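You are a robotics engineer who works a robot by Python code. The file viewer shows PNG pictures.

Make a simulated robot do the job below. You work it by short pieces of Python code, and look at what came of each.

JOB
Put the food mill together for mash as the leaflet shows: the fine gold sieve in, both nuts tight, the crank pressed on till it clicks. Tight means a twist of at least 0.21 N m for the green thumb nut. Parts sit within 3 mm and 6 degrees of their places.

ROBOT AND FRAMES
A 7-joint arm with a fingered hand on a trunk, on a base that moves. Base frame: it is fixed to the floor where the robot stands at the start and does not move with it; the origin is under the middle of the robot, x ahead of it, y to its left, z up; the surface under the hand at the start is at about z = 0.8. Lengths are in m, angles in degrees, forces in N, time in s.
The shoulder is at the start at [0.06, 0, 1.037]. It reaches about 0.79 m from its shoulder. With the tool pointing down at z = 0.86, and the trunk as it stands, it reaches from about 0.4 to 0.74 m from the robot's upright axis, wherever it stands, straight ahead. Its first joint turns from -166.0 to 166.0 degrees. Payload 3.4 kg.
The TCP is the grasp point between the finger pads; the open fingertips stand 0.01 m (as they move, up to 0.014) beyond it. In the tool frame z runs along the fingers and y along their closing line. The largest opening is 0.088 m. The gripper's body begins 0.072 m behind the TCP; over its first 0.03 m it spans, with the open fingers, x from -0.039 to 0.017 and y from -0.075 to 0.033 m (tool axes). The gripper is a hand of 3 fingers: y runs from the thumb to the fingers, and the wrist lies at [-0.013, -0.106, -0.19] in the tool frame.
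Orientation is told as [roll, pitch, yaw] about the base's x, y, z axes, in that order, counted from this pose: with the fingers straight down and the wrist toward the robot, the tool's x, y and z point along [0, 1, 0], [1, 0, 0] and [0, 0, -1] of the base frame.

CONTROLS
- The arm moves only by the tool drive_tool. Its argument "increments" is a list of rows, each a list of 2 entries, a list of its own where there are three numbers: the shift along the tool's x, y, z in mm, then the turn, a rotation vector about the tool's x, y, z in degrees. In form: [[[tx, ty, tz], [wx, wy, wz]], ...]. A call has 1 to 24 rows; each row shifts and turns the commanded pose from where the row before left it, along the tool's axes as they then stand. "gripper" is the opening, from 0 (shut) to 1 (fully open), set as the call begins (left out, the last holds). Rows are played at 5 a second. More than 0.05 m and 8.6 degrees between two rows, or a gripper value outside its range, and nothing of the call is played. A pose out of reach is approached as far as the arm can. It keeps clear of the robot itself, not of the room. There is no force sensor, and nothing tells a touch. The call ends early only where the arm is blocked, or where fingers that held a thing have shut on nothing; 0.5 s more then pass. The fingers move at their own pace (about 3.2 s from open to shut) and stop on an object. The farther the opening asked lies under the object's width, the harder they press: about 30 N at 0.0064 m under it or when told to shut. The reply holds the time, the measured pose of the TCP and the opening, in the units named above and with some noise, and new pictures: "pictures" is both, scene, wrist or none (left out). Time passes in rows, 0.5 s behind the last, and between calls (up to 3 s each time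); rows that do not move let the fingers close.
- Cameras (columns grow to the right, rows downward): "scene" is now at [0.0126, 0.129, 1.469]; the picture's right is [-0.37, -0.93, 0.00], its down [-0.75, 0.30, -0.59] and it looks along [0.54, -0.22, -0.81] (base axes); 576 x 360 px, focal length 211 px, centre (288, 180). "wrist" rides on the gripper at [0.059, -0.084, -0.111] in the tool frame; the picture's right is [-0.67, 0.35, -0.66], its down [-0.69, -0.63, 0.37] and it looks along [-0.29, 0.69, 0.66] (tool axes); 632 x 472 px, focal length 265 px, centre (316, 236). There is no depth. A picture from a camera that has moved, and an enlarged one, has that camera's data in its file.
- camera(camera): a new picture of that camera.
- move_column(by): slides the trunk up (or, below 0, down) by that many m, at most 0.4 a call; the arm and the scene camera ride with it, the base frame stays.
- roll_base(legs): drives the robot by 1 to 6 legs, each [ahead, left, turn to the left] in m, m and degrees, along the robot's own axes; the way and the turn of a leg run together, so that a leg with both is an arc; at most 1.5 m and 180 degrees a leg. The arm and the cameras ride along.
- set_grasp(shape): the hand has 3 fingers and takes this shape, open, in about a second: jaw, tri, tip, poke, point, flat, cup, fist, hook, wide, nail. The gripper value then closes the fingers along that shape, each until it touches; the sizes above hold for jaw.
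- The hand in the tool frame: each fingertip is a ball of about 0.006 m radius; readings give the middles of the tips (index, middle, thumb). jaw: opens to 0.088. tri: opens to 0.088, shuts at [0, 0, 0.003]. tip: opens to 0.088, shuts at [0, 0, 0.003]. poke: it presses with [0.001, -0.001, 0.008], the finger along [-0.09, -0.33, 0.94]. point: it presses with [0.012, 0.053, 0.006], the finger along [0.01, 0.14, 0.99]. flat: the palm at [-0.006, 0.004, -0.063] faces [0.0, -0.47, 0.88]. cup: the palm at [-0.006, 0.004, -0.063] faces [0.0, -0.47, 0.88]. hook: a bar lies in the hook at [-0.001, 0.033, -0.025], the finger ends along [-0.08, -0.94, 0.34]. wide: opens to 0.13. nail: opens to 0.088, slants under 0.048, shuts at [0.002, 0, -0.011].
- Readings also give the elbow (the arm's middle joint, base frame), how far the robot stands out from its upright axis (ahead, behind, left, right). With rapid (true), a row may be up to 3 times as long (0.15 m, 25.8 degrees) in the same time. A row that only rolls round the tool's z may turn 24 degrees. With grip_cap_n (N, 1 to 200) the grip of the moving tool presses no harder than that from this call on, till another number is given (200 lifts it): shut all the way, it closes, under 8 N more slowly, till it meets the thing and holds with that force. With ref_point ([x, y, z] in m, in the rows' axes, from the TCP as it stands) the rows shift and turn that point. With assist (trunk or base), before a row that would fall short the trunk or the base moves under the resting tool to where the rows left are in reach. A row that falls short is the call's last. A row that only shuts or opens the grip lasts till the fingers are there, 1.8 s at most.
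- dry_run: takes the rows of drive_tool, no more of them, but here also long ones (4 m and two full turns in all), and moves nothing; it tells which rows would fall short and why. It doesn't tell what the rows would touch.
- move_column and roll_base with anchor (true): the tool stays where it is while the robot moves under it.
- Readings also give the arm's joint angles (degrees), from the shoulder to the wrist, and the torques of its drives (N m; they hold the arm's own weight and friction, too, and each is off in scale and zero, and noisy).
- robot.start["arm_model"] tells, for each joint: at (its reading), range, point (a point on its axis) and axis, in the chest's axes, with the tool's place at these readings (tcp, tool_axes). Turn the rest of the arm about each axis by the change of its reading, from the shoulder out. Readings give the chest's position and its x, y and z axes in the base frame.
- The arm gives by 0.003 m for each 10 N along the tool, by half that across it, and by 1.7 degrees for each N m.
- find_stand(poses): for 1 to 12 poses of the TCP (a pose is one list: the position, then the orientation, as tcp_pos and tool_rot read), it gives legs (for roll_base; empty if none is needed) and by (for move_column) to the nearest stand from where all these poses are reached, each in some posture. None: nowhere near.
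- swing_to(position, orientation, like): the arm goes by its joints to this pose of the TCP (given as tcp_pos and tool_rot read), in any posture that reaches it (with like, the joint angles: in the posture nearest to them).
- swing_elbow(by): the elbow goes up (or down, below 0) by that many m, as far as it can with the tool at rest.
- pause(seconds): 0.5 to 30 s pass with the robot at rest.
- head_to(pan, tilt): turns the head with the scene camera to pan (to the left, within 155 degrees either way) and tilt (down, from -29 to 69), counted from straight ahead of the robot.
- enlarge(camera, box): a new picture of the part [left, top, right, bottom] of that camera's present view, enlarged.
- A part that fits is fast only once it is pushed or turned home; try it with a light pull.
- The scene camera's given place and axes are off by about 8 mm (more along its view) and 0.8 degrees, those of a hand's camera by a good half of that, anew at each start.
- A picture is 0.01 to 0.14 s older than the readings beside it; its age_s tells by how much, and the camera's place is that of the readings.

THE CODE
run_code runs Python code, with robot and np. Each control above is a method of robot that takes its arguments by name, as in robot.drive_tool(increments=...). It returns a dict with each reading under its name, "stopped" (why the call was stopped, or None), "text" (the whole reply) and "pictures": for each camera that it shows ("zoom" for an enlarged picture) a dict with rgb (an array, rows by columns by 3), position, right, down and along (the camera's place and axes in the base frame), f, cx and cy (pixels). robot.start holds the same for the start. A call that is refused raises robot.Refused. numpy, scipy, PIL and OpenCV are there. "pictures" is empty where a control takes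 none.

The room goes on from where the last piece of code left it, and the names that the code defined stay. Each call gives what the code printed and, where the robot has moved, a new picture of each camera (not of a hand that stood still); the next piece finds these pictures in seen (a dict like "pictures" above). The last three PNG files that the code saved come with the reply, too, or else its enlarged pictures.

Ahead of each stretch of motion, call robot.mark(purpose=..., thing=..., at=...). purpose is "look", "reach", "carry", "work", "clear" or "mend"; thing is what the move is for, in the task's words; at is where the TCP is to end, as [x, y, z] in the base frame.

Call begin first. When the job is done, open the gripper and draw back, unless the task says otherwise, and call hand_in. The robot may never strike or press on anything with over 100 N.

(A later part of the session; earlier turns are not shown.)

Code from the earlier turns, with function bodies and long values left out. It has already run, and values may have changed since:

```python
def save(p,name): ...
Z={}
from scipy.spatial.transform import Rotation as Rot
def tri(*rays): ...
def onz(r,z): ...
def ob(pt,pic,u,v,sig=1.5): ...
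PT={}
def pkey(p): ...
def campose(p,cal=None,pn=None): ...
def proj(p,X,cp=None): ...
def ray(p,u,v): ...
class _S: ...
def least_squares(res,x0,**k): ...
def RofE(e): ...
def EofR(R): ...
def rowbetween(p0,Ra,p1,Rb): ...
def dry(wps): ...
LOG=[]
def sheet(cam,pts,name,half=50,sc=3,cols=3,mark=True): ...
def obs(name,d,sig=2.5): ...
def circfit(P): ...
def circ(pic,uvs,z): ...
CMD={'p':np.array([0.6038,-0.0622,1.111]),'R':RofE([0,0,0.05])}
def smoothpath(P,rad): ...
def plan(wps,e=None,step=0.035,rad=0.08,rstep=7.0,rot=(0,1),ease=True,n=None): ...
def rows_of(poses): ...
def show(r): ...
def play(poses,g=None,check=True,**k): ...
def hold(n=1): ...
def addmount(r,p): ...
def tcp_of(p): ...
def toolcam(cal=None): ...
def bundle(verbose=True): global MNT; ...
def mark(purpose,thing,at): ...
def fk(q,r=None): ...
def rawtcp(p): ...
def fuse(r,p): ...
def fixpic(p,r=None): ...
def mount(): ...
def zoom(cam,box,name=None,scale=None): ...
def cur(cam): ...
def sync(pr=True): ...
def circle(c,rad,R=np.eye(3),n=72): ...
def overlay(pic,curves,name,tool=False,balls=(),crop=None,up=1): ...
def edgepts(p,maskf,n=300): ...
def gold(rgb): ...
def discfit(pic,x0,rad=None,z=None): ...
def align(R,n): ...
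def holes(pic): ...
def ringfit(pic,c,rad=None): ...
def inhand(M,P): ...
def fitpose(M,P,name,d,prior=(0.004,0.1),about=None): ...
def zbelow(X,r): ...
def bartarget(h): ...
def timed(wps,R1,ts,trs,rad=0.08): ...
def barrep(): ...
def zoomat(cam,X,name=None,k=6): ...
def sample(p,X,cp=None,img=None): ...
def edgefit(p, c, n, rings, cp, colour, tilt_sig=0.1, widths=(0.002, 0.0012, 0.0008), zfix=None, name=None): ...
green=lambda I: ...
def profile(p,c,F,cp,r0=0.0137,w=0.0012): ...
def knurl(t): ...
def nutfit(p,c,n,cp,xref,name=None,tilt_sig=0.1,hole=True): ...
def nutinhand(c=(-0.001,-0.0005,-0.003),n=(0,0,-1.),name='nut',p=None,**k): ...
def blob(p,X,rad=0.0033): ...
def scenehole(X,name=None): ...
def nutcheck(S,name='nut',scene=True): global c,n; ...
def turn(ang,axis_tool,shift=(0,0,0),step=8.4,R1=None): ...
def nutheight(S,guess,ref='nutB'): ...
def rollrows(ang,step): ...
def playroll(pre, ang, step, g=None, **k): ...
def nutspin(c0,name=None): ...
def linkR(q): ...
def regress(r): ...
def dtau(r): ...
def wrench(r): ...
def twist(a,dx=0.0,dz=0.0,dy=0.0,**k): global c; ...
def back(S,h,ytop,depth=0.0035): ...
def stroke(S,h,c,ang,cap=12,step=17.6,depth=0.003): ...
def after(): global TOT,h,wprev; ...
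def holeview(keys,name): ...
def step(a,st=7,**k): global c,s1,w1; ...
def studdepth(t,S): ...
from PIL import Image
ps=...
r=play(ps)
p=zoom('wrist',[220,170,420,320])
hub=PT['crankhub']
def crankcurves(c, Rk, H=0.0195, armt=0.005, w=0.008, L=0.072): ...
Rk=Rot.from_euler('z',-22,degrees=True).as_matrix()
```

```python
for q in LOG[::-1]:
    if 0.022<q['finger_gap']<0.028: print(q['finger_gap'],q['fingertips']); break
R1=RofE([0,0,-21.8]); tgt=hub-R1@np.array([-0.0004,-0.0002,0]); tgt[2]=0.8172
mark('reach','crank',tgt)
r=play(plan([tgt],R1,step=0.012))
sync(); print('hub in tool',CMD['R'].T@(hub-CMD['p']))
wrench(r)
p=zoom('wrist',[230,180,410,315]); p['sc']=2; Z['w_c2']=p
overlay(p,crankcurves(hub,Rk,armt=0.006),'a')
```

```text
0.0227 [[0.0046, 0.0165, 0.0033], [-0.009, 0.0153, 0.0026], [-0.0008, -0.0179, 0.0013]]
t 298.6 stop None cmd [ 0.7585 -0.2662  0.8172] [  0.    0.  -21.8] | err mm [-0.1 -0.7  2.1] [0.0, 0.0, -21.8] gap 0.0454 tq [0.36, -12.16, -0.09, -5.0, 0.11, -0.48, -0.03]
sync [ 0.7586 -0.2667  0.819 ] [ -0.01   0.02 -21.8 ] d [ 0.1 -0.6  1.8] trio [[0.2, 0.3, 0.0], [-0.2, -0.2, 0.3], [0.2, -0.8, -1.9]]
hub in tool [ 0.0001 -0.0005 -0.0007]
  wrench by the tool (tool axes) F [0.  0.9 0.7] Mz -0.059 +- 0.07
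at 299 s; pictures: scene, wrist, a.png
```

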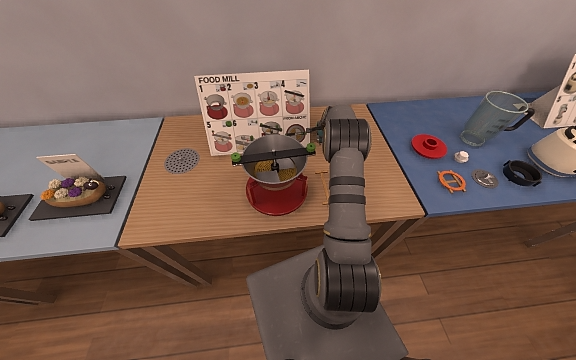

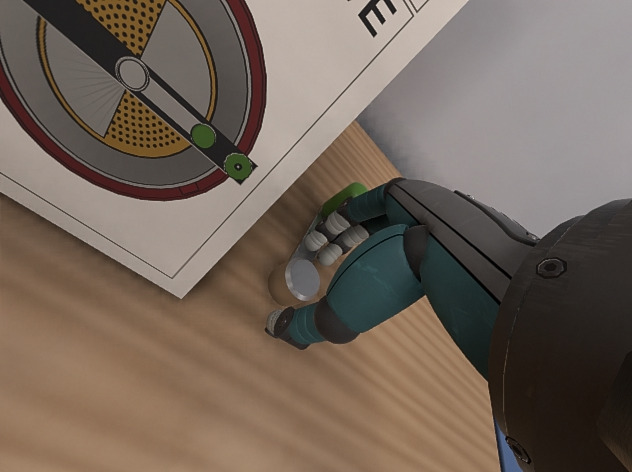

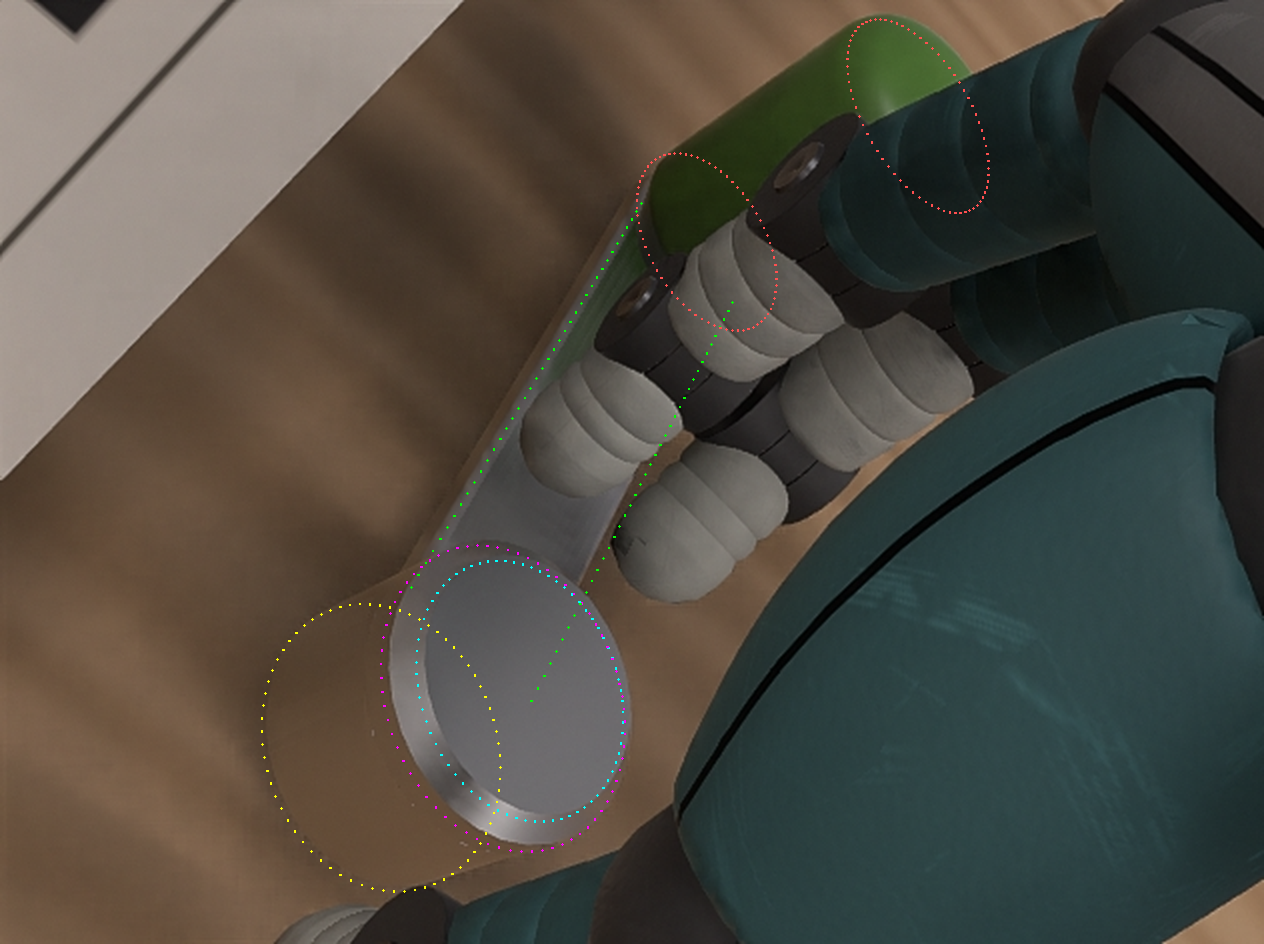

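```python
tgt=CMD['p']+[0,0,-0.0027]
mark('reach','crank',tgt)
ps=plan([tgt],None,step=0.002)
r=play(ps+[ps[-1]]*7,g=0.14,grip_cap_n=18)
print(r['fingertips'])
sync(); print('hub in tool',CMD['R'].T@(hub-CMD['p']))
wrench(r)
p=zoom('wrist',[230,180,410,315]); p['sc']=2; Z['w_c3']=p
overlay(p,crankcurves(hub,Rk,armt=0.006),'a')
```

```text
t 300.4 stop None cmd [ 0.7586 -0.2667  0.8163] [ -0.01   0.02 -21.8 ] | err mm [-0.1  0.3  0.4] [0.0, -0.1, -21.9] gap 0.0183 tq [0.02, -12.61, -0.18, -4.94, 0.12, -0.35, 0.03]
[[0.0059, 0.0136, 0.003], [-0.0096, 0.0142, 0.0027], [-0.0005, -0.0174, 0.0009]]
sync [ 0.7587 -0.2663  0.8169] [ -0.01  -0.05 -21.83] d [0.1 0.4 0.6] trio [[-0.3, 0.2, -0.3], [-0.2, -0.1, -0.2], [0.5, -0.9, -1.4]]
hub in tool [-0.0003 -0.0004 -0.0028]
  wrench by the tool (tool axes) F [ 0.2 -0.5 -0.5] Mz 0.022 +- 0.07
at 300 s; pictures: scene, wrist, a.png
```

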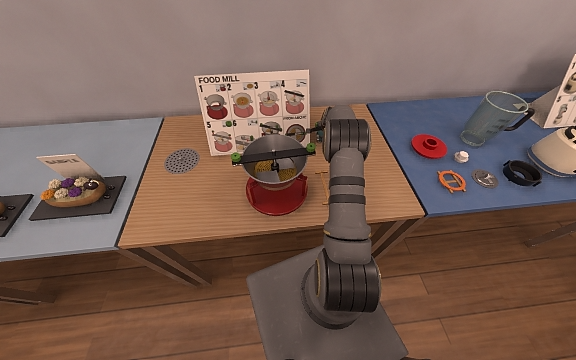

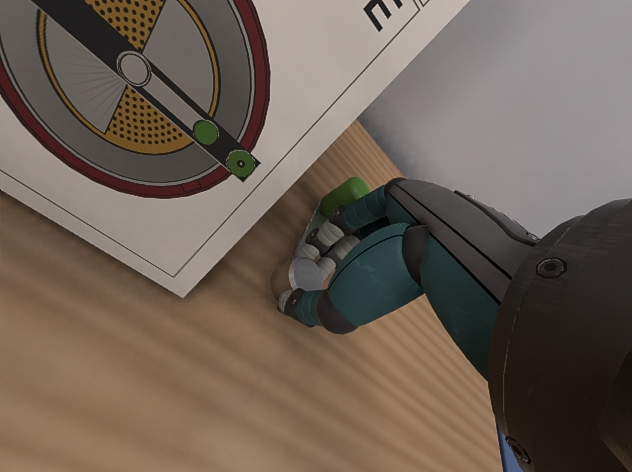

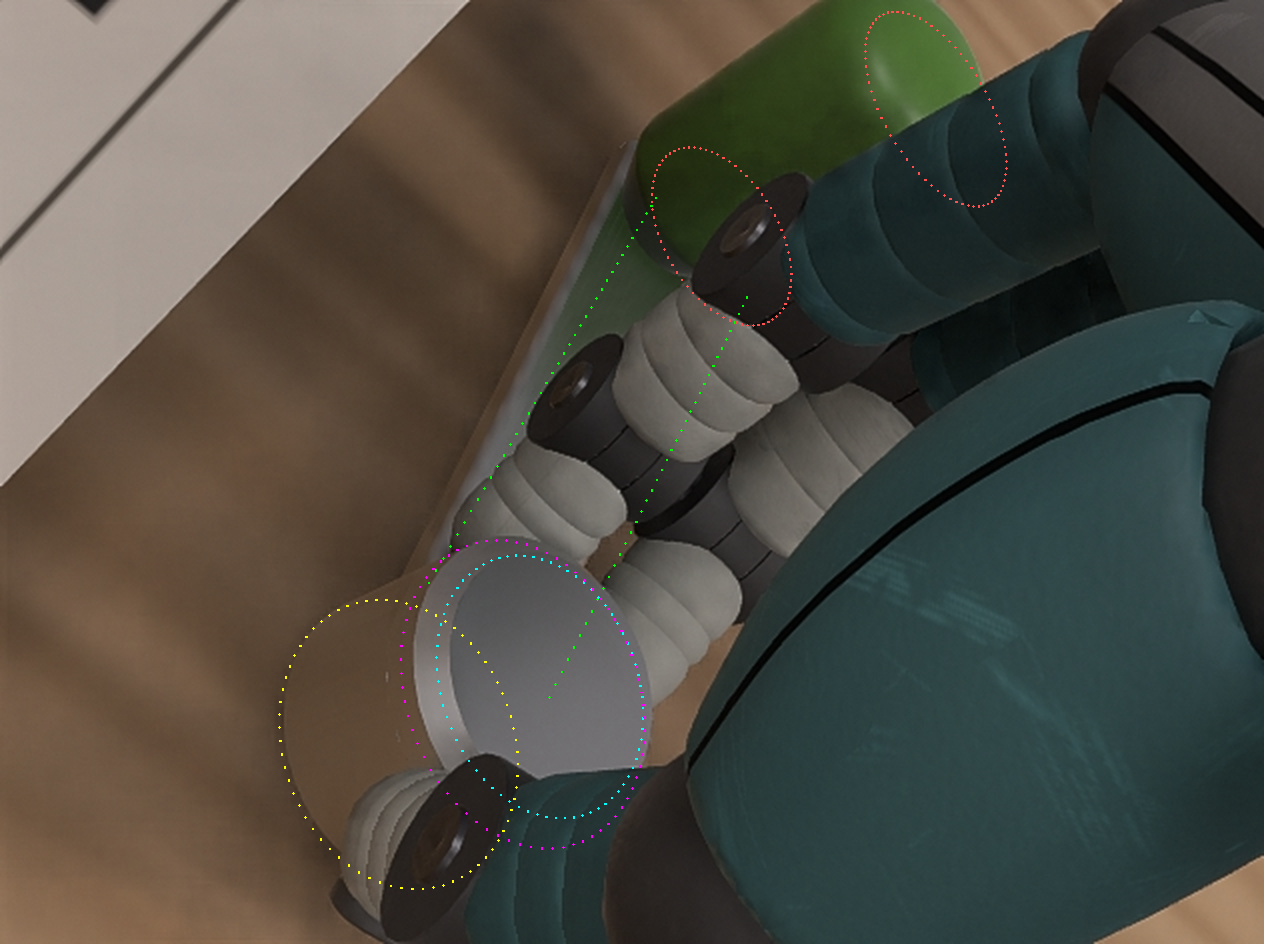

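```python
sh=PT['shaft2']
mark('carry','crank',sh+[0,0,0.0])
r=play(plan([CMD['p']+[0,0,0.045]],None,step=0.014))
print(r['fingertips'])
sync(); wrench(r)
p=zoom('wrist',[230,165,410,300+15]); p['sc']=2; Z['w_c4']=p
cT=np.array([-0.0008,-0.0002,-0.003]); RkT=np.array([[0,1,0],[1,0,0],[0,0,-1.]]).T@Rot.from_euler('z',4,degrees=True).as_matrix()
overlay(p,crankcurves(cT,RkT,armt=0.006),'a',tool=True)
print(p['rgb'].shape)
```

```text
t 302.1 stop None cmd [ 0.7587 -0.2663  0.8619] [ -0.01  -0.05 -21.83] | err mm [-0.6  1.  -2. ] [0.0, 0.0, -21.8] gap 0.0183 tq [0.01, -13.05, -0.57, -5.42, 0.09, -0.39, 0.06]
[[0.0059, 0.0136, 0.003], [-0.0091, 0.0133, 0.0034], [0.0008, -0.0178, 0.0018]]
sync [ 0.7579 -0.2654  0.86  ] [ -0.02   0.08 -21.79] d [-0.8  0.9 -2. ] trio [[-0.2, 0.3, 1.0], [0.2, 0.1, -0.1], [1.1, -0.7, -1.2]]
  wrench by the tool (tool axes) F [-0.  -1.1 -1.7] Mz 0.082 +- 0.07
(472, 632, 3)
at 302 s; pictures: scene, wrist, a.png
```

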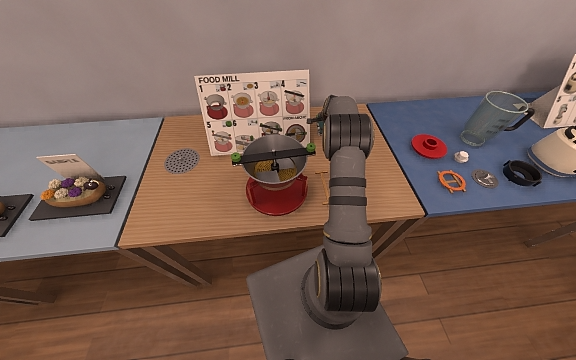

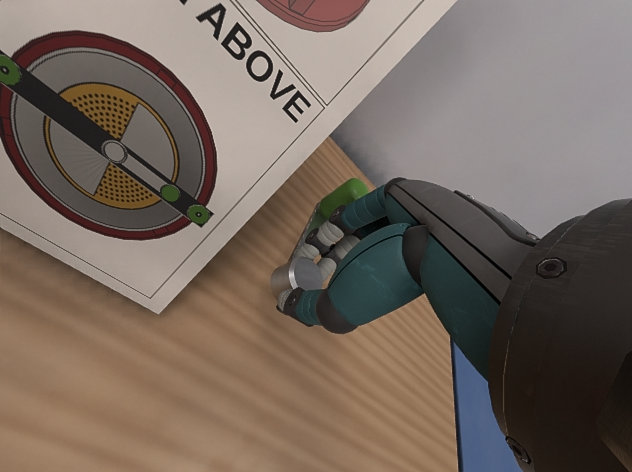

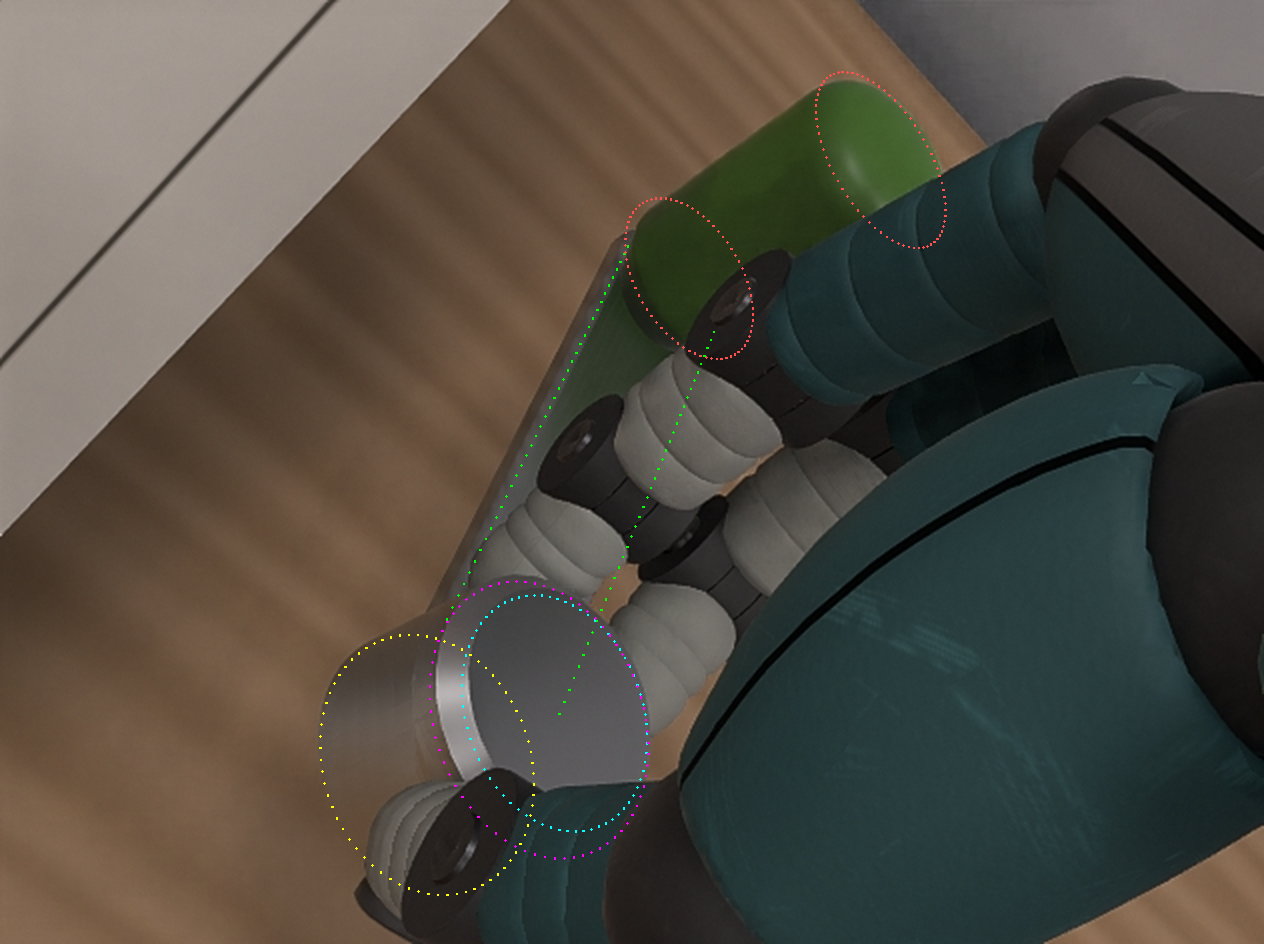

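```python
d=PT['nutR2']-PT['nutL2']; yawbar=np.degrees(np.arctan2(d[1],d[0])); print(yawbar)
R1=RofE([0,0,yawbar-3.5])
hov=sh-R1@np.array([-0.001,0,0.017])+[0,0,0.016]
ps=plan([np.array([0.748,-0.26,0.96]),np.array([0.70,-0.19,1.06]),np.array([hov[0]+0.003,hov[1]-0.005,1.065]),hov],R1,step=0.03,rad=0.07,rot=(0.1,0.92),rstep=7.5)
print(len(ps))
for p_,R_ in ps: print(np.round(p_,3),np.round(EofR(R_),1))
ex=ps+[(hov-[0,0,0.035],R1)]
print(robot.dry_run(increments=rows_of(ex))['text'])
```

```text
-101.64460923670848
17
[ 0.757 -0.265  0.87 ] [ -0.    0.1 -21.8]
[ 0.755 -0.264  0.889] [ -0.    0.1 -21.8]
[ 0.751 -0.261  0.918] [ -0.    0.1 -25.2]
[ 0.746 -0.255  0.947] [ -0.    0.1 -32. ]
[ 0.738 -0.245  0.974] [ -0.    0.1 -38.7]
[ 0.729 -0.232  0.998] [ -0.    0.1 -45.5]
[ 0.718 -0.217  1.021] [ -0.    0.  -52.3]
[ 0.706 -0.197  1.039] [ -0.    0.  -59.1]
[ 0.692 -0.175  1.052] [ -0.    0.  -65.8]
[ 0.677 -0.151  1.059] [ -0.    0.  -72.6]
[ 0.662 -0.125  1.062] [ -0.    0.  -79.4]
[ 0.647 -0.1    1.063] [ -0.    0.  -86.2]
[ 0.632 -0.074  1.063] [ -0.    0.  -92.9]
[ 0.617 -0.049  1.063] [ -0.    0.  -99.7]
[ 0.603 -0.024  1.058] [   0.     0.  -105.1]
[ 0.594 -0.01   1.047] [   0.     0.  -105.1]
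[ 0.592 -0.006  1.039] [   0.     0.  -105.1]
every row is in reach
fingertips at the last pose, as now bent (base frame): [[0.594, -0.022, 1.001], [0.58, -0.017, 1.001], [0.598, 0.01, 1.002]]
at 302 s; pictures: scene, wrist
```

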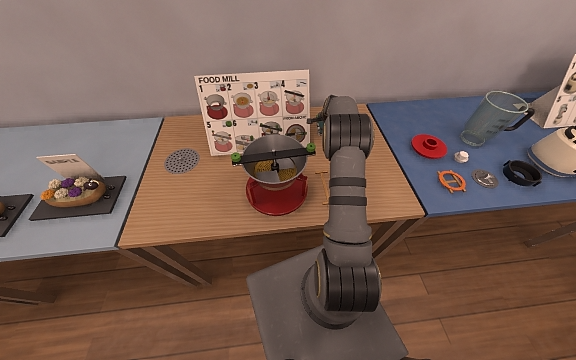

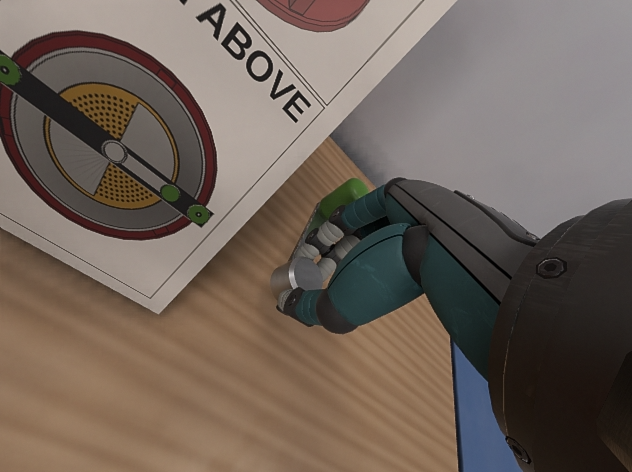

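```python
mark('carry','crank',sh+[0,0,0.002])
r=play(ps)
print(r['text'])
sync(); wrench(r)
p=zoom('wrist',[220,175,400,330]); p['sc']=2; Z['w_c5']=p
shT=CMD['R'].T@(sh-CMD['p']); print('shaft in tool',shT)
overlay(p,crankcurves(cT,RkT,armt=0.006)+[circle(shT,0.004),circle(shT+[0,0,0.002],0.00585)],'a',tool=True)
q=zoomat('scene',sh+[0,-0.02,0.015],'s_c5'); q['sc']=2.5
overlay(q,crankcurves(CMD['p']+CMD['R']@cT,CMD['R']@RkT,armt=0.006)+[circle(sh,0.004),circle(sh-[0,0,0.002],0.00585)],'b')
```

```text
t 306.9 stop None cmd [ 0.5922 -0.006   1.0385] [   0.      0.   -105.14] | err mm [ 1.  -1.8  0.9] [0.0, 0.0, -105.3] gap 0.0181 tq [0.43, -6.8, -2.27, -4.8, -0.44, 0.12, 0.0]
time: 306.9
tcp_pos: [0.5932, -0.0078, 1.0394]
tool_rot: [0.0, 0.0, -105.3]
finger_gap: 0.0181
shape: jaw
fingertips: [[0.004, 0.0141, 0.0032], [-0.0092, 0.0142, 0.0038], [0.0008, -0.0178, 0.0018]]
joint angles: [-57.3, 26.8, -56.1, 87.0, -13.1, 89.3, 108.6]
joint torques: [0.43, -6.8, -2.27, -4.8, -0.44, 0.12, 0.0]
elbow: [0.2968, 0.0881, 1.2615]
joints allow a turn about the tool's z of: [40.0, -250.0]
trunk travel left (down, up): [-0.511, 0.079]
robot x, y, heading: [0.1446, -0.0075, -0.1]
stands out: [0.555, 0.268, 0.247, 0.247]
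chest position: [0.1409, -0.0086, 1.0376]
chest axes: [[1.0, 0.0, 0.0002], [0.0, 1.0, -0.0008], [-0.0002, 0.0008, 1.0]]
head pan, tilt: [-22.0, 54.2]
sync [ 0.5938 -0.0074  1.0392] [  -0.02   -0.01 -105.23] d [ 1.7 -1.4  0.6] trio [[0.8, 0.3, -0.2], [-0.6, -0.4, 0.2], [-1.3, 0.7, 0.1]]
  wrench by the tool (tool axes) F [ 0.3  0.1 -0.3] Mz -0.001 +- 0.059
shaft in tool [-0.003  -0.0009  0.0336]
at 307 s; pictures: scene, wrist, a.png, b.png
```

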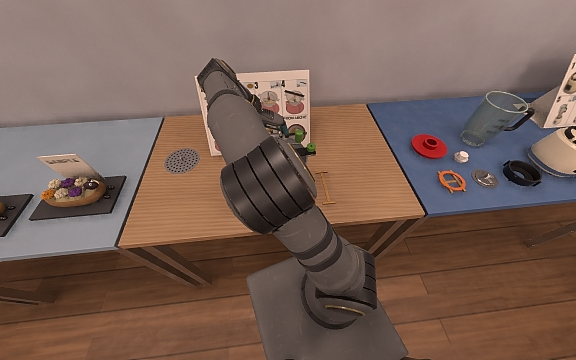

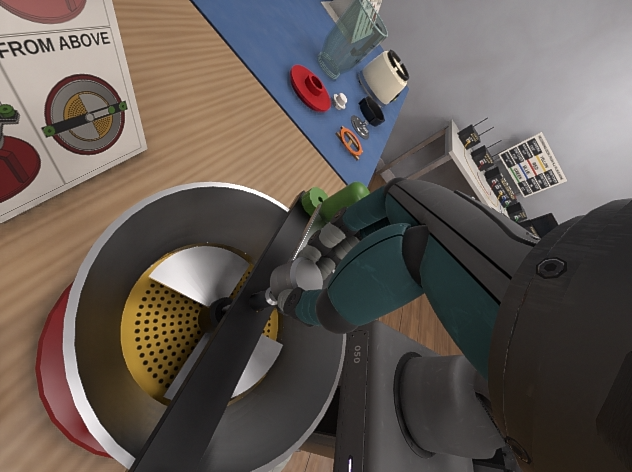

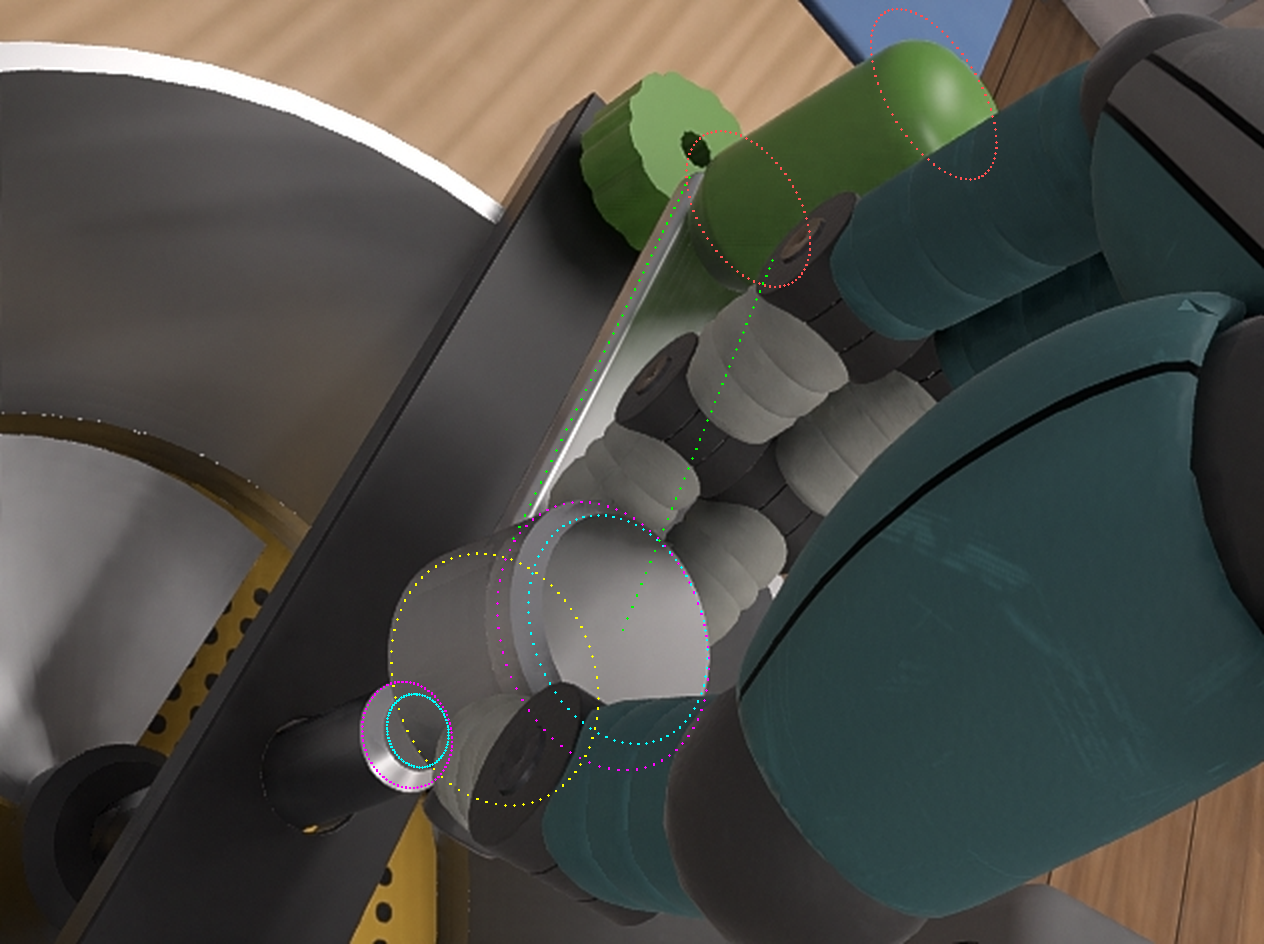

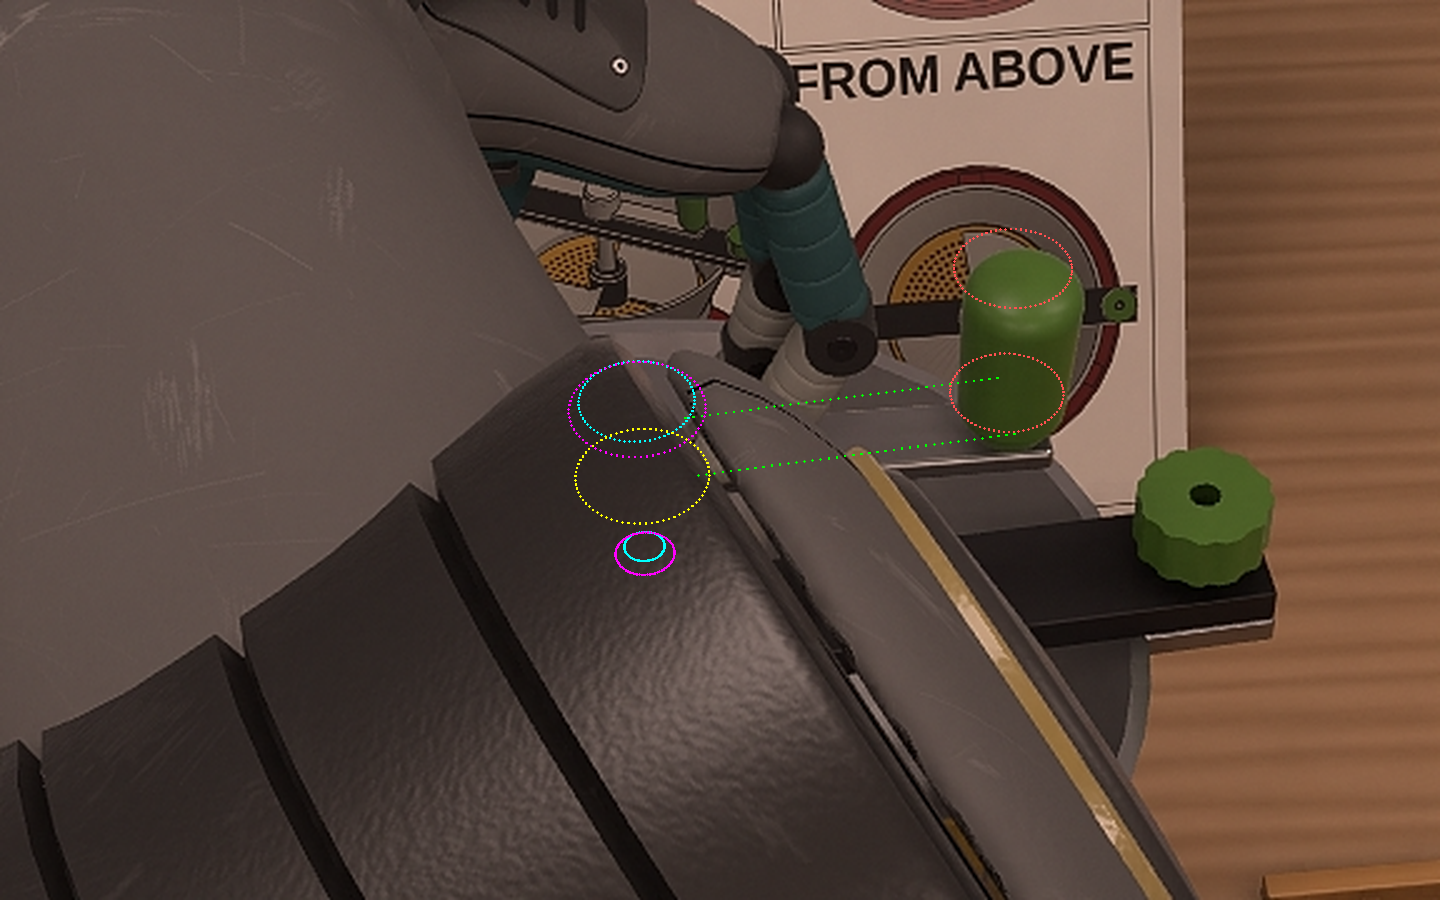

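```python
def sv(p,name,sc=2):
    p['sc']=sc; im=Image.fromarray(p['rgb'].astype(np.uint8)); im.resize((int(im.width*sc),int(im.height*sc)),Image.BICUBIC).save(name+'.png')
p=zoom('wrist',[240,238,345,317]); Z['w_c5a']=p; sv(p,'a')
p=zoom('wrist',[280,172,385,251]); Z['w_c5b']=p; sv(p,'b')
sv(Z['s_c5'],'c',2.5)
```

```text
at 307 s; pictures: a.png, b.png, c.png
```

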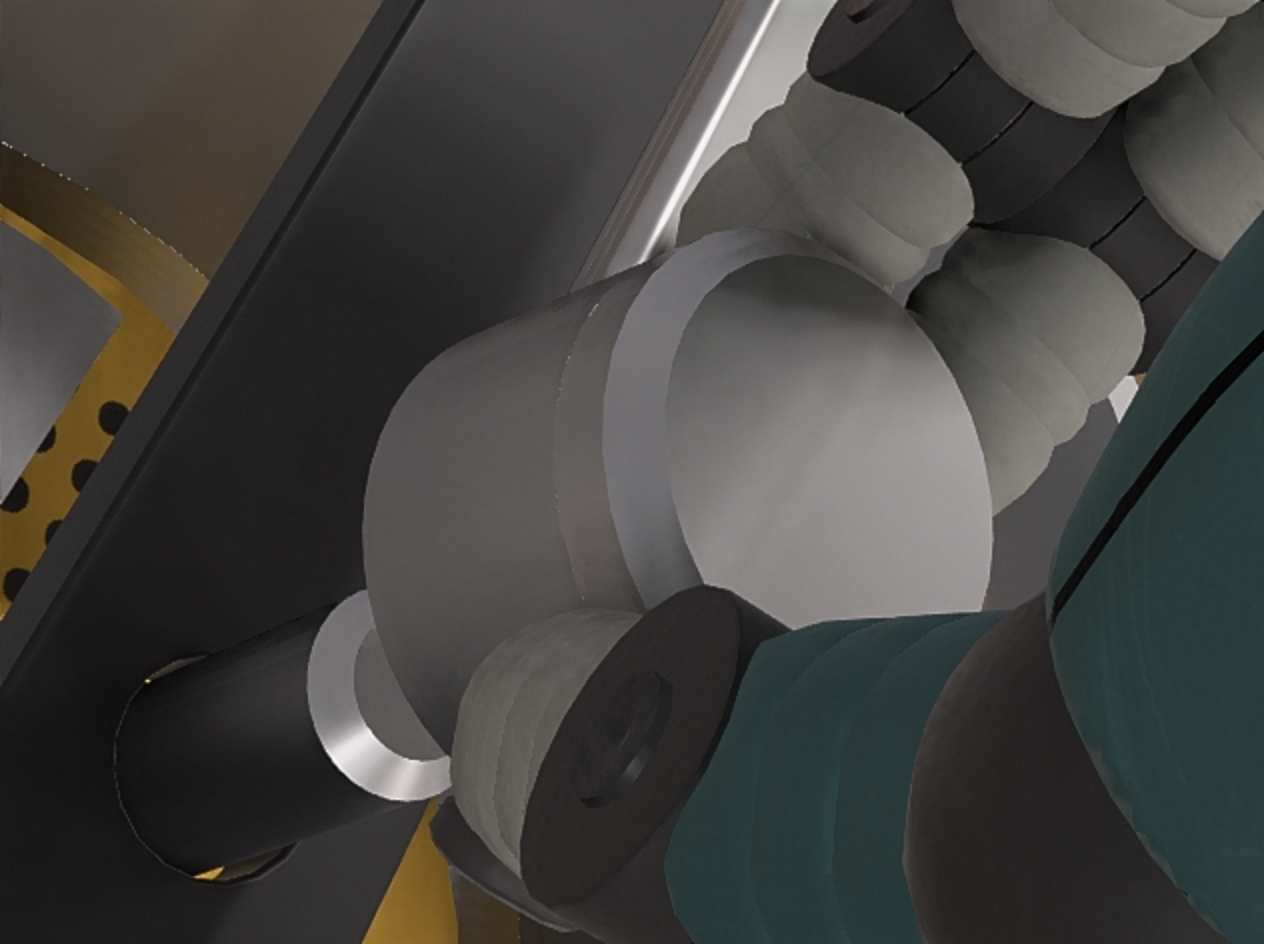

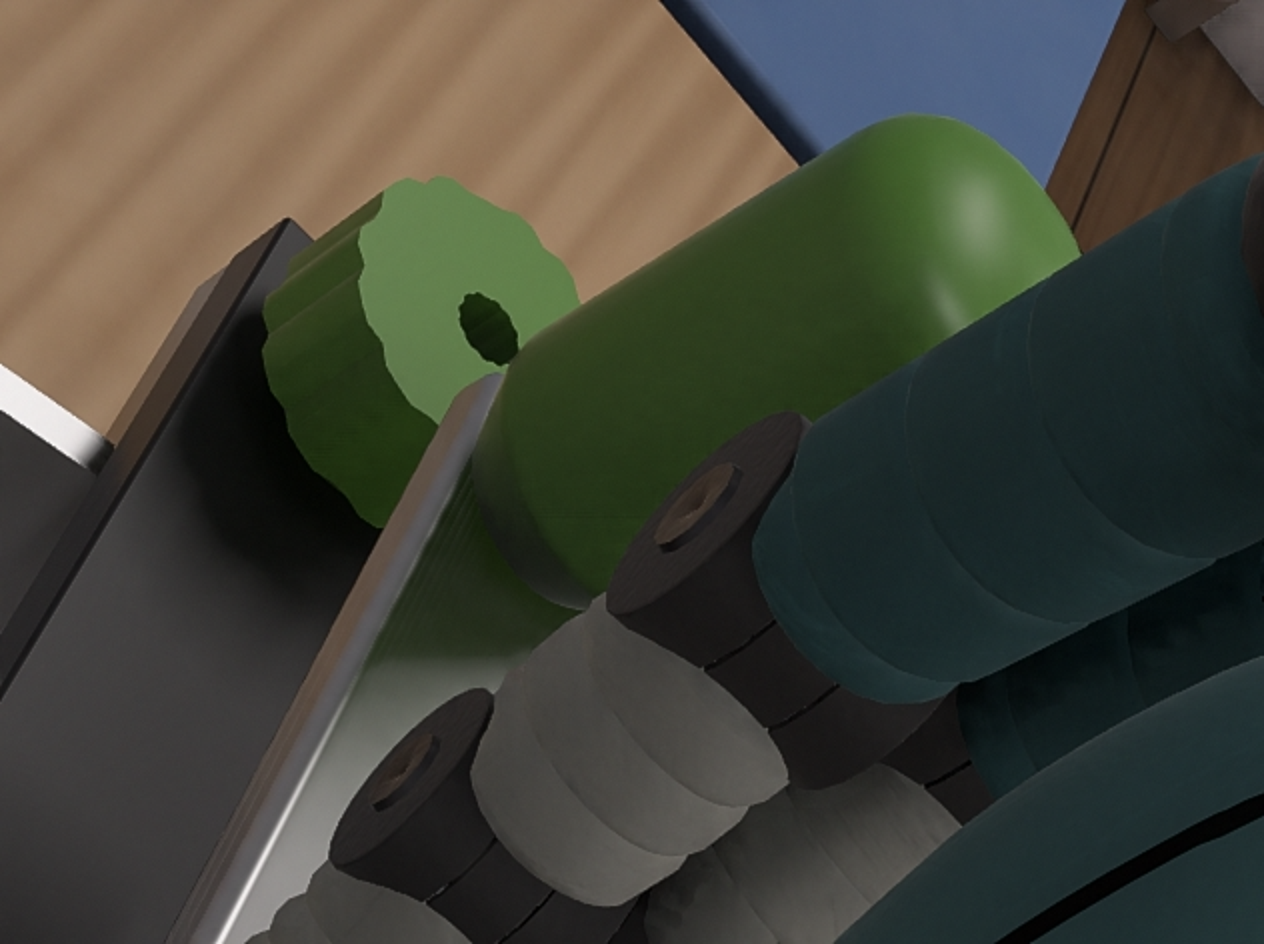

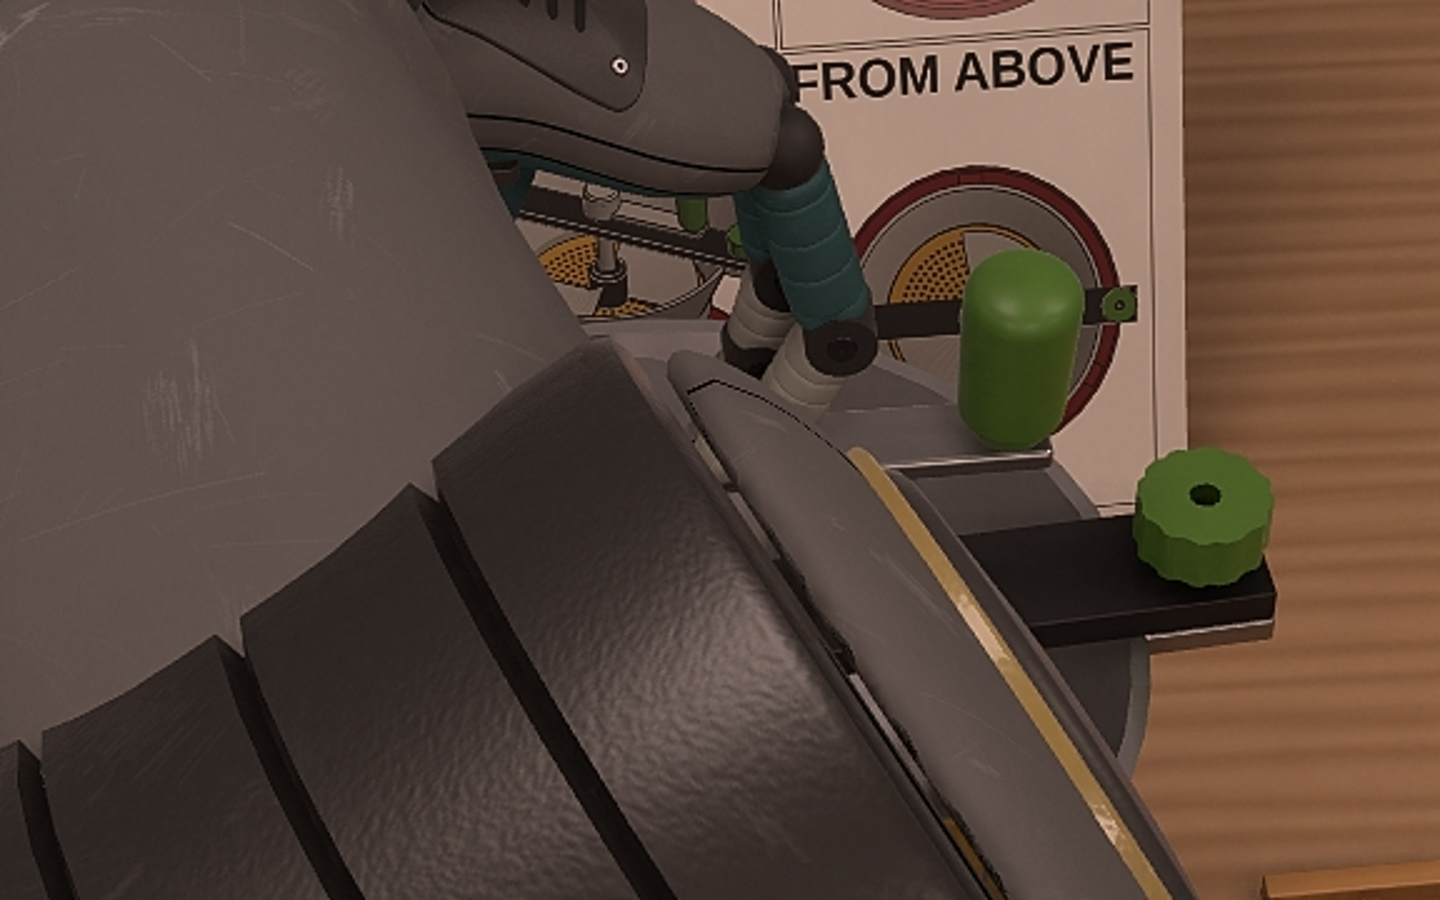

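```python
Z['w_crank']['sc_old']=Z['w_crank']['sc']; wc=dict(Z['w_crank'],sc=2); sc2=dict(Z['s_crank2'],sc=2)
def rays(p,uvs,cp=None):
    o,Rc=cp or campose(p); uv=np.array(uvs,float)/p['sc']
    o0,d0=ray(p,*uvs[0]); 
    D=np.array([ray(p,*q)[1] for q in uvs])
    if cp is not None: D=D@campose(p)[1]@Rc.T
    return o,D/np.linalg.norm(D,axis=1)[:,None]
SHP=dict(rh=.0128,rt=.0108,H=.020,L=.072,rk=.011,k0=-.012,k1=.025,rr=.005,w=.008)
def cres(kind,o,D,c,Rk,S):
    o=Rk.T@(o-c); D=D@Rk
    def ring(rad,z): X=o+D*((z-o[2])/D[:,2])[:,None]; return np.hypot(X[:,0],X[:,1])-rad
    if kind=='top': return ring(S['rt'],0)
    if kind=='cham': return ring(S['rh'],-0.002)
    if kind=='bot': return ring(S['rh'],-S['H'])
    if kind=='side': return np.abs(o[0]*D[:,1]-o[1]*D[:,0])/np.hypot(D[:,0],D[:,1])-S['rh']
    if kind in('armL','armR'):
        y=S['w']*(1 if kind=='armL' else -1); return ((o[1]-y)*D[:,2]-(o[2]+S['H']-0.0005)*D[:,1])/np.hypot(D[:,1],D[:,2])
    if kind=='knob':
        k=np.array([S['L'],0,(S['k0']+S['k1'])/2]); t0=D@(k-o); T=t0[:,None]+np.linspace(-.03,.03,241)[None]; X=o+D[:,None,:]*T[...,None]-k
        a=np.hypot(X[...,0],X[...,1])-S['rk']+S['rr']; b=np.abs(X[...,2])-(S['k1']-S['k0'])/2+S['rr']
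        return (np.hypot(np.maximum(a,0),np.maximum(b,0))+np.minimum(np.maximum(a,b),0)-S['rr']).min(1)
def mk(p,d,sig,cp=None): return [(k,*rays(p,v,cp),sig) for k,v in d.items()]
TAB=mk(Z['w_c1'],{'top':[(231,775),(303,682),(404,790),(330,885),(255,700),(375,715),(262,852)],'cham':[(202,775),(298,668),(240,866),(300,905)],'bot':[(122,800)],'knob':[(640,234),(600,249),(540,293),(480,337),(463,380),(690,256)]},.0003)
TAB2=mk(wc,{'top':[(223,590),(310,531),(548,675),(450,734),(300,688),(470,585)],'cham':[(192,600),(470,768),(575,690),(300,722)],'bot':[(460,888),(300,842),(550,862)],'side':[(200,720),(567,820)],'knob':[(700,20),(641,80),(636,200),(631,300),(908,195),(885,310),(865,395),(800,50),(870,110),(800,433)]},.0003)
TAB3=mk(sc2,{'knob':[(425,176),(384,215),(473,213),(377,295),(457,305),(412,333)],'top':[(443,436),(447,498)],'bot':[(440,562)],'cham':[(391,472),(497,472)]},.0006)
HW=mk(Z['w_c5a'],{'top':[(665,430),(790,255),(700,300),(993,520),(940,350),(690,555),(980,605)],'cham':[(603,430),(745,228),(635,300),(630,575)],'bot':[(363,540),(395,402),(385,655),(430,735)],'side':[(500,322),(600,281)],'armL':[(570,291),(722,0)]},.0002)+mk(Z['w_c5b'],{'knob':[(920,114),(870,127),(700,228),(560,317),(1000,148),(1060,215)],'armL':[(445,410),(165,943),(305,675)]},.0002)
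HS=mk(Z['s_c5'],{'knob':[(1025,249),(962,300),(1085,305),(959,400),(1069,400),(1012,448),(985,263),(1066,266)],'armR':[(900,475),(1048,467)]},.0005)
keys=list(SHP); Rk0=Rot.from_euler('z',-22,degrees=True).as_matrix(); cH0=CMD['p']+CMD['R']@cT; RH0=CMD['R']@RkT
def un(x):
    S={k:SHP[k]+x[i] for i,k in enumerate(keys)}; y=x[len(keys):]
    return S,hub+y[:3],Rot.from_rotvec([0,0,y[3]]).as_matrix()@Rk0,y[4:7],y[7:10],cH0+y[10:13],RH0@Rot.from_rotvec(y[13:16]).as_matrix(),y[16:19]
def res(x):
    S,c,Rk,d2,d3,cH,RH,d4=un(x); r=[]
    for G,cc,RR in((TAB,c,Rk),(TAB2,c+d2,Rk),(TAB3,c+d3,Rk),(HW,cH,RH),(HS,cH+d4,RH)):
        for k,o,D,s in G: r.append(cres(k,o,D,cc,RR,S)/s)
    r+=[x[:len(keys)]/0.003,(c-hub)/0.001,d2/0.0007,d3/0.001,d4/0.001,(CMD['R'].T@(cH-CMD['p'])-[-0.001,-0.0005,-0.003])/0.0015]
    return np.concatenate(r)
s=least_squares(res,np.zeros(len(keys)+19),x_scale=0.001,loss='soft_l1'); S,c,Rk,d2,d3,cH,RH,d4=un(s.x); sd=np.sqrt(np.diag(np.linalg.inv(s.jac.T@s.jac)))
print(s.cost,len(s.fun),{k:round(v*1e3,2) for k,v in S.items()}); print(c,d2,d3,d4)
print('hub top in tool',CMD['R'].T@(cH-CMD['p']),sd[-9:-6]); print('crank rot change',np.degrees(s.x[-6:-3]),np.degrees(sd[-6:-3]))
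print('up',RH[:,2],'arm',RH[:,0],np.degrees(np.arctan2(RH[1,0],RH[0,0]))); print('hub bottom',cH-S['H']*RH[:,2],'tool',CMD['R'].T@(cH-S['H']*RH[:,2]-CMD['p']))
print(np.round(s.fun,1))
for nm,uv,z in(('top',[(354,680),(375,628),(420,760),(385,745)],1.0055),('cham',[(308,675),(360,591),(405,801),(335,762),(450,785)],1.0035),('hole',[(114,760),(210,883),(180,660),(285,855)],0.9835)): print(nm,circ('w_c5a',uv,z))
```

```text
Traceback (most recent call last):
  File "code124", line 39, in <module>
    print(s.cost,len(s.fun),{k:round(v*1e3,2) for k,v in S.items()}); print(c,d2,d3,d4)
                     ^^^^^
AttributeError: '_S' object has no attribute 'fun'
at 307 s; pictures: none, as the robot has not moved
```

```python
print(s.cost,{k:round(v*1e3,2) for k,v in S.items()}); print(c,d2,d3,d4)
print('hub top in tool',CMD['R'].T@(cH-CMD['p']),sd[-9:-6]); print('crank rot change',np.degrees(s.x[-6:-3]),np.degrees(sd[-6:-3]))
print('up',RH[:,2],'arm',RH[:,0],np.degrees(np.arctan2(RH[1,0],RH[0,0]))); print('hub bottom',cH-S['H']*RH[:,2],'tool',CMD['R'].T@(cH-S['H']*RH[:,2]-CMD['p']))
print(np.round(res(s.x),1))
for nm,uv,z in(('top',[(354,680),(375,628),(420,760),(385,745)],1.0055),('cham',[(308,675),(360,591),(405,801),(335,762),(450,785)],1.0035),('hole',[(114,760),(210,883),(180,660),(285,855)],0.9835)): print(nm,circ('w_c5a',uv,z))
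import types
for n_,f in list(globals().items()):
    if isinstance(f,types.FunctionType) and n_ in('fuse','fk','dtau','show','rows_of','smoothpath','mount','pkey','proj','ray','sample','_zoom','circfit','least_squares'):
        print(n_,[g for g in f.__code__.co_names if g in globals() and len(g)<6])
```

```text
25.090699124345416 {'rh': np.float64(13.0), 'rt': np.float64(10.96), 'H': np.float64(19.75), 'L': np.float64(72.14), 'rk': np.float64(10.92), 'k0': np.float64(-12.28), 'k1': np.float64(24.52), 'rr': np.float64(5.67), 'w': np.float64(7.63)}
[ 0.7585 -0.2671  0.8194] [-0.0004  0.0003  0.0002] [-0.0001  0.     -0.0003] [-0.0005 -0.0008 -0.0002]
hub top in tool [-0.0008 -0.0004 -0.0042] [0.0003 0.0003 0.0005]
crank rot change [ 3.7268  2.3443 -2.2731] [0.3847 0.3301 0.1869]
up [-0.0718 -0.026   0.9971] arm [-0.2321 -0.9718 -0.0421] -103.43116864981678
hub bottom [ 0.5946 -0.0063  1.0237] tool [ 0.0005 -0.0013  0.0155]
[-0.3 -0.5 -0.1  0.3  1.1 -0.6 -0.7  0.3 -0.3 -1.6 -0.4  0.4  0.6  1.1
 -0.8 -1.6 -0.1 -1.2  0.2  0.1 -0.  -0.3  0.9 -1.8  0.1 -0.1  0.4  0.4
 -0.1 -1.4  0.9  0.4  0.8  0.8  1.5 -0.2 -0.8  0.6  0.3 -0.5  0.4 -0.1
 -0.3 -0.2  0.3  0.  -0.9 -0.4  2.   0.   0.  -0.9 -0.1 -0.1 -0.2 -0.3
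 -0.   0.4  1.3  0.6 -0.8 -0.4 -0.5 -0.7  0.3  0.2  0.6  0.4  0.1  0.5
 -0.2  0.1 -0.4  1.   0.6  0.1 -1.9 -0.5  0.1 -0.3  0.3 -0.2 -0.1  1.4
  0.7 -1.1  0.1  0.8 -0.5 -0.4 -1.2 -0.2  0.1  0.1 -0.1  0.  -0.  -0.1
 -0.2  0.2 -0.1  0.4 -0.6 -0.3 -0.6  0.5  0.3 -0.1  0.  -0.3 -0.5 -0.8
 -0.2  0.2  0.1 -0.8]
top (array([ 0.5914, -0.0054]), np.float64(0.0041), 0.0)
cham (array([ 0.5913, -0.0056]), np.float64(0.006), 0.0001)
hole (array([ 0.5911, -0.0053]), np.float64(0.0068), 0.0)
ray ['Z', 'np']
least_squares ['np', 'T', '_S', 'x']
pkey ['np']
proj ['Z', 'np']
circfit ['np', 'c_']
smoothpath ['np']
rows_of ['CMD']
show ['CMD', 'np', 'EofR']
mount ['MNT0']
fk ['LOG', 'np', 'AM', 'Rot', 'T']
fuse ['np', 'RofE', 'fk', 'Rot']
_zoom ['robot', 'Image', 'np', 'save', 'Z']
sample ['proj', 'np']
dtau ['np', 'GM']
at 307 s; pictures: none, as the robot has not moved
```

```python
SH=dict(S); cT=CMD['R'].T@(cH-CMD['p']); RkT=CMD['R'].T@RH; bT=cT-SH['H']*RkT[:,2]
sh=np.array([0.5913,-0.0056,1.0055])
R1=Rot.from_euler('z',yawbar,degrees=True).as_matrix()@RkT.T; print(EofR(R1))
tgt=sh+[0,0,0.002]-R1@bT
mark('carry','crank',tgt-[0,0,0.012])
r=play(plan([tgt],R1,step=0.007,rstep=2.0))
print(r['fingertips'])
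sync(); wrench(r)
print('hub bottom - shaft',(CMD['p']+CMD['R']@bT-sh)*1e3)
def cc(c,Rk):
    s_=np.linspace(0.011,0.078,40)
    return [circle(c,SH['rt'],Rk),circle(c-0.002*Rk[:,2],SH['rh'],Rk),circle(c-SH['H']*Rk[:,2],SH['rh'],Rk),np.vstack([c+np.c_[s_,0*s_+a,0*s_-SH['H']+.0005]@Rk.T for a in (-SH['w'],SH['w'])]),np.vstack([circle(c+Rk@[SH['L'],0,z],rr,Rk,36) for z,rr in ((-0.007,.011),(0.019,.011),(0.023,.0093))])]
def lookc(n):
    p=zoom('wrist',[250,180,385,320]); p['sc']=2; Z['w_c%d'%n]=p
    c_,R_=CMD['p']+CMD['R']@cT,CMD['R']@RkT
    ex=[circle(sh,0.004),circle(sh-[0,0,0.002],0.006),circle([sh[0],sh[1],0.9835],0.0068)]
    overlay(p,cc(c_,R_)+ex,'a')
    q=zoomat('scene',sh+[0,-0.02,0.015],'s_c%d'%n); q['sc']=2.5
    overlay(q,cc(c_,R_)+ex,'b')
lookc(6)
```

```text
[  -3.6071   -2.5257 -103.2909]
t 308.1 stop None cmd [ 0.5916 -0.0063  1.023 ] [  -3.61   -2.53 -103.29] | err mm [-2.3  0.3  0.6] [-3.3, -2.5, -103.4] gap 0.0185 tq [0.65, -7.14, -2.25, -4.87, -0.49, 0.31, 0.0]
[[0.004, 0.0141, 0.0032], [-0.0092, 0.0142, 0.0038], [0.0003, -0.0172, 0.0009]]
sync [ 0.5908 -0.0057  1.0233] [  -3.28   -2.46 -103.39] d [-0.8  0.6  0.2] trio [[1.7, 0.2, -0.5], [-1.5, -0.3, 0.3], [-0.9, 0.9, 0.9]]
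  wrench by the tool (tool axes) F [-1.1  0.3 -1.1] Mz -0.085 +- 0.059
hub bottom - shaft [-0.7382  0.601   2.238 ]
at 308 s; pictures: scene, wrist, a.png, b.png
```

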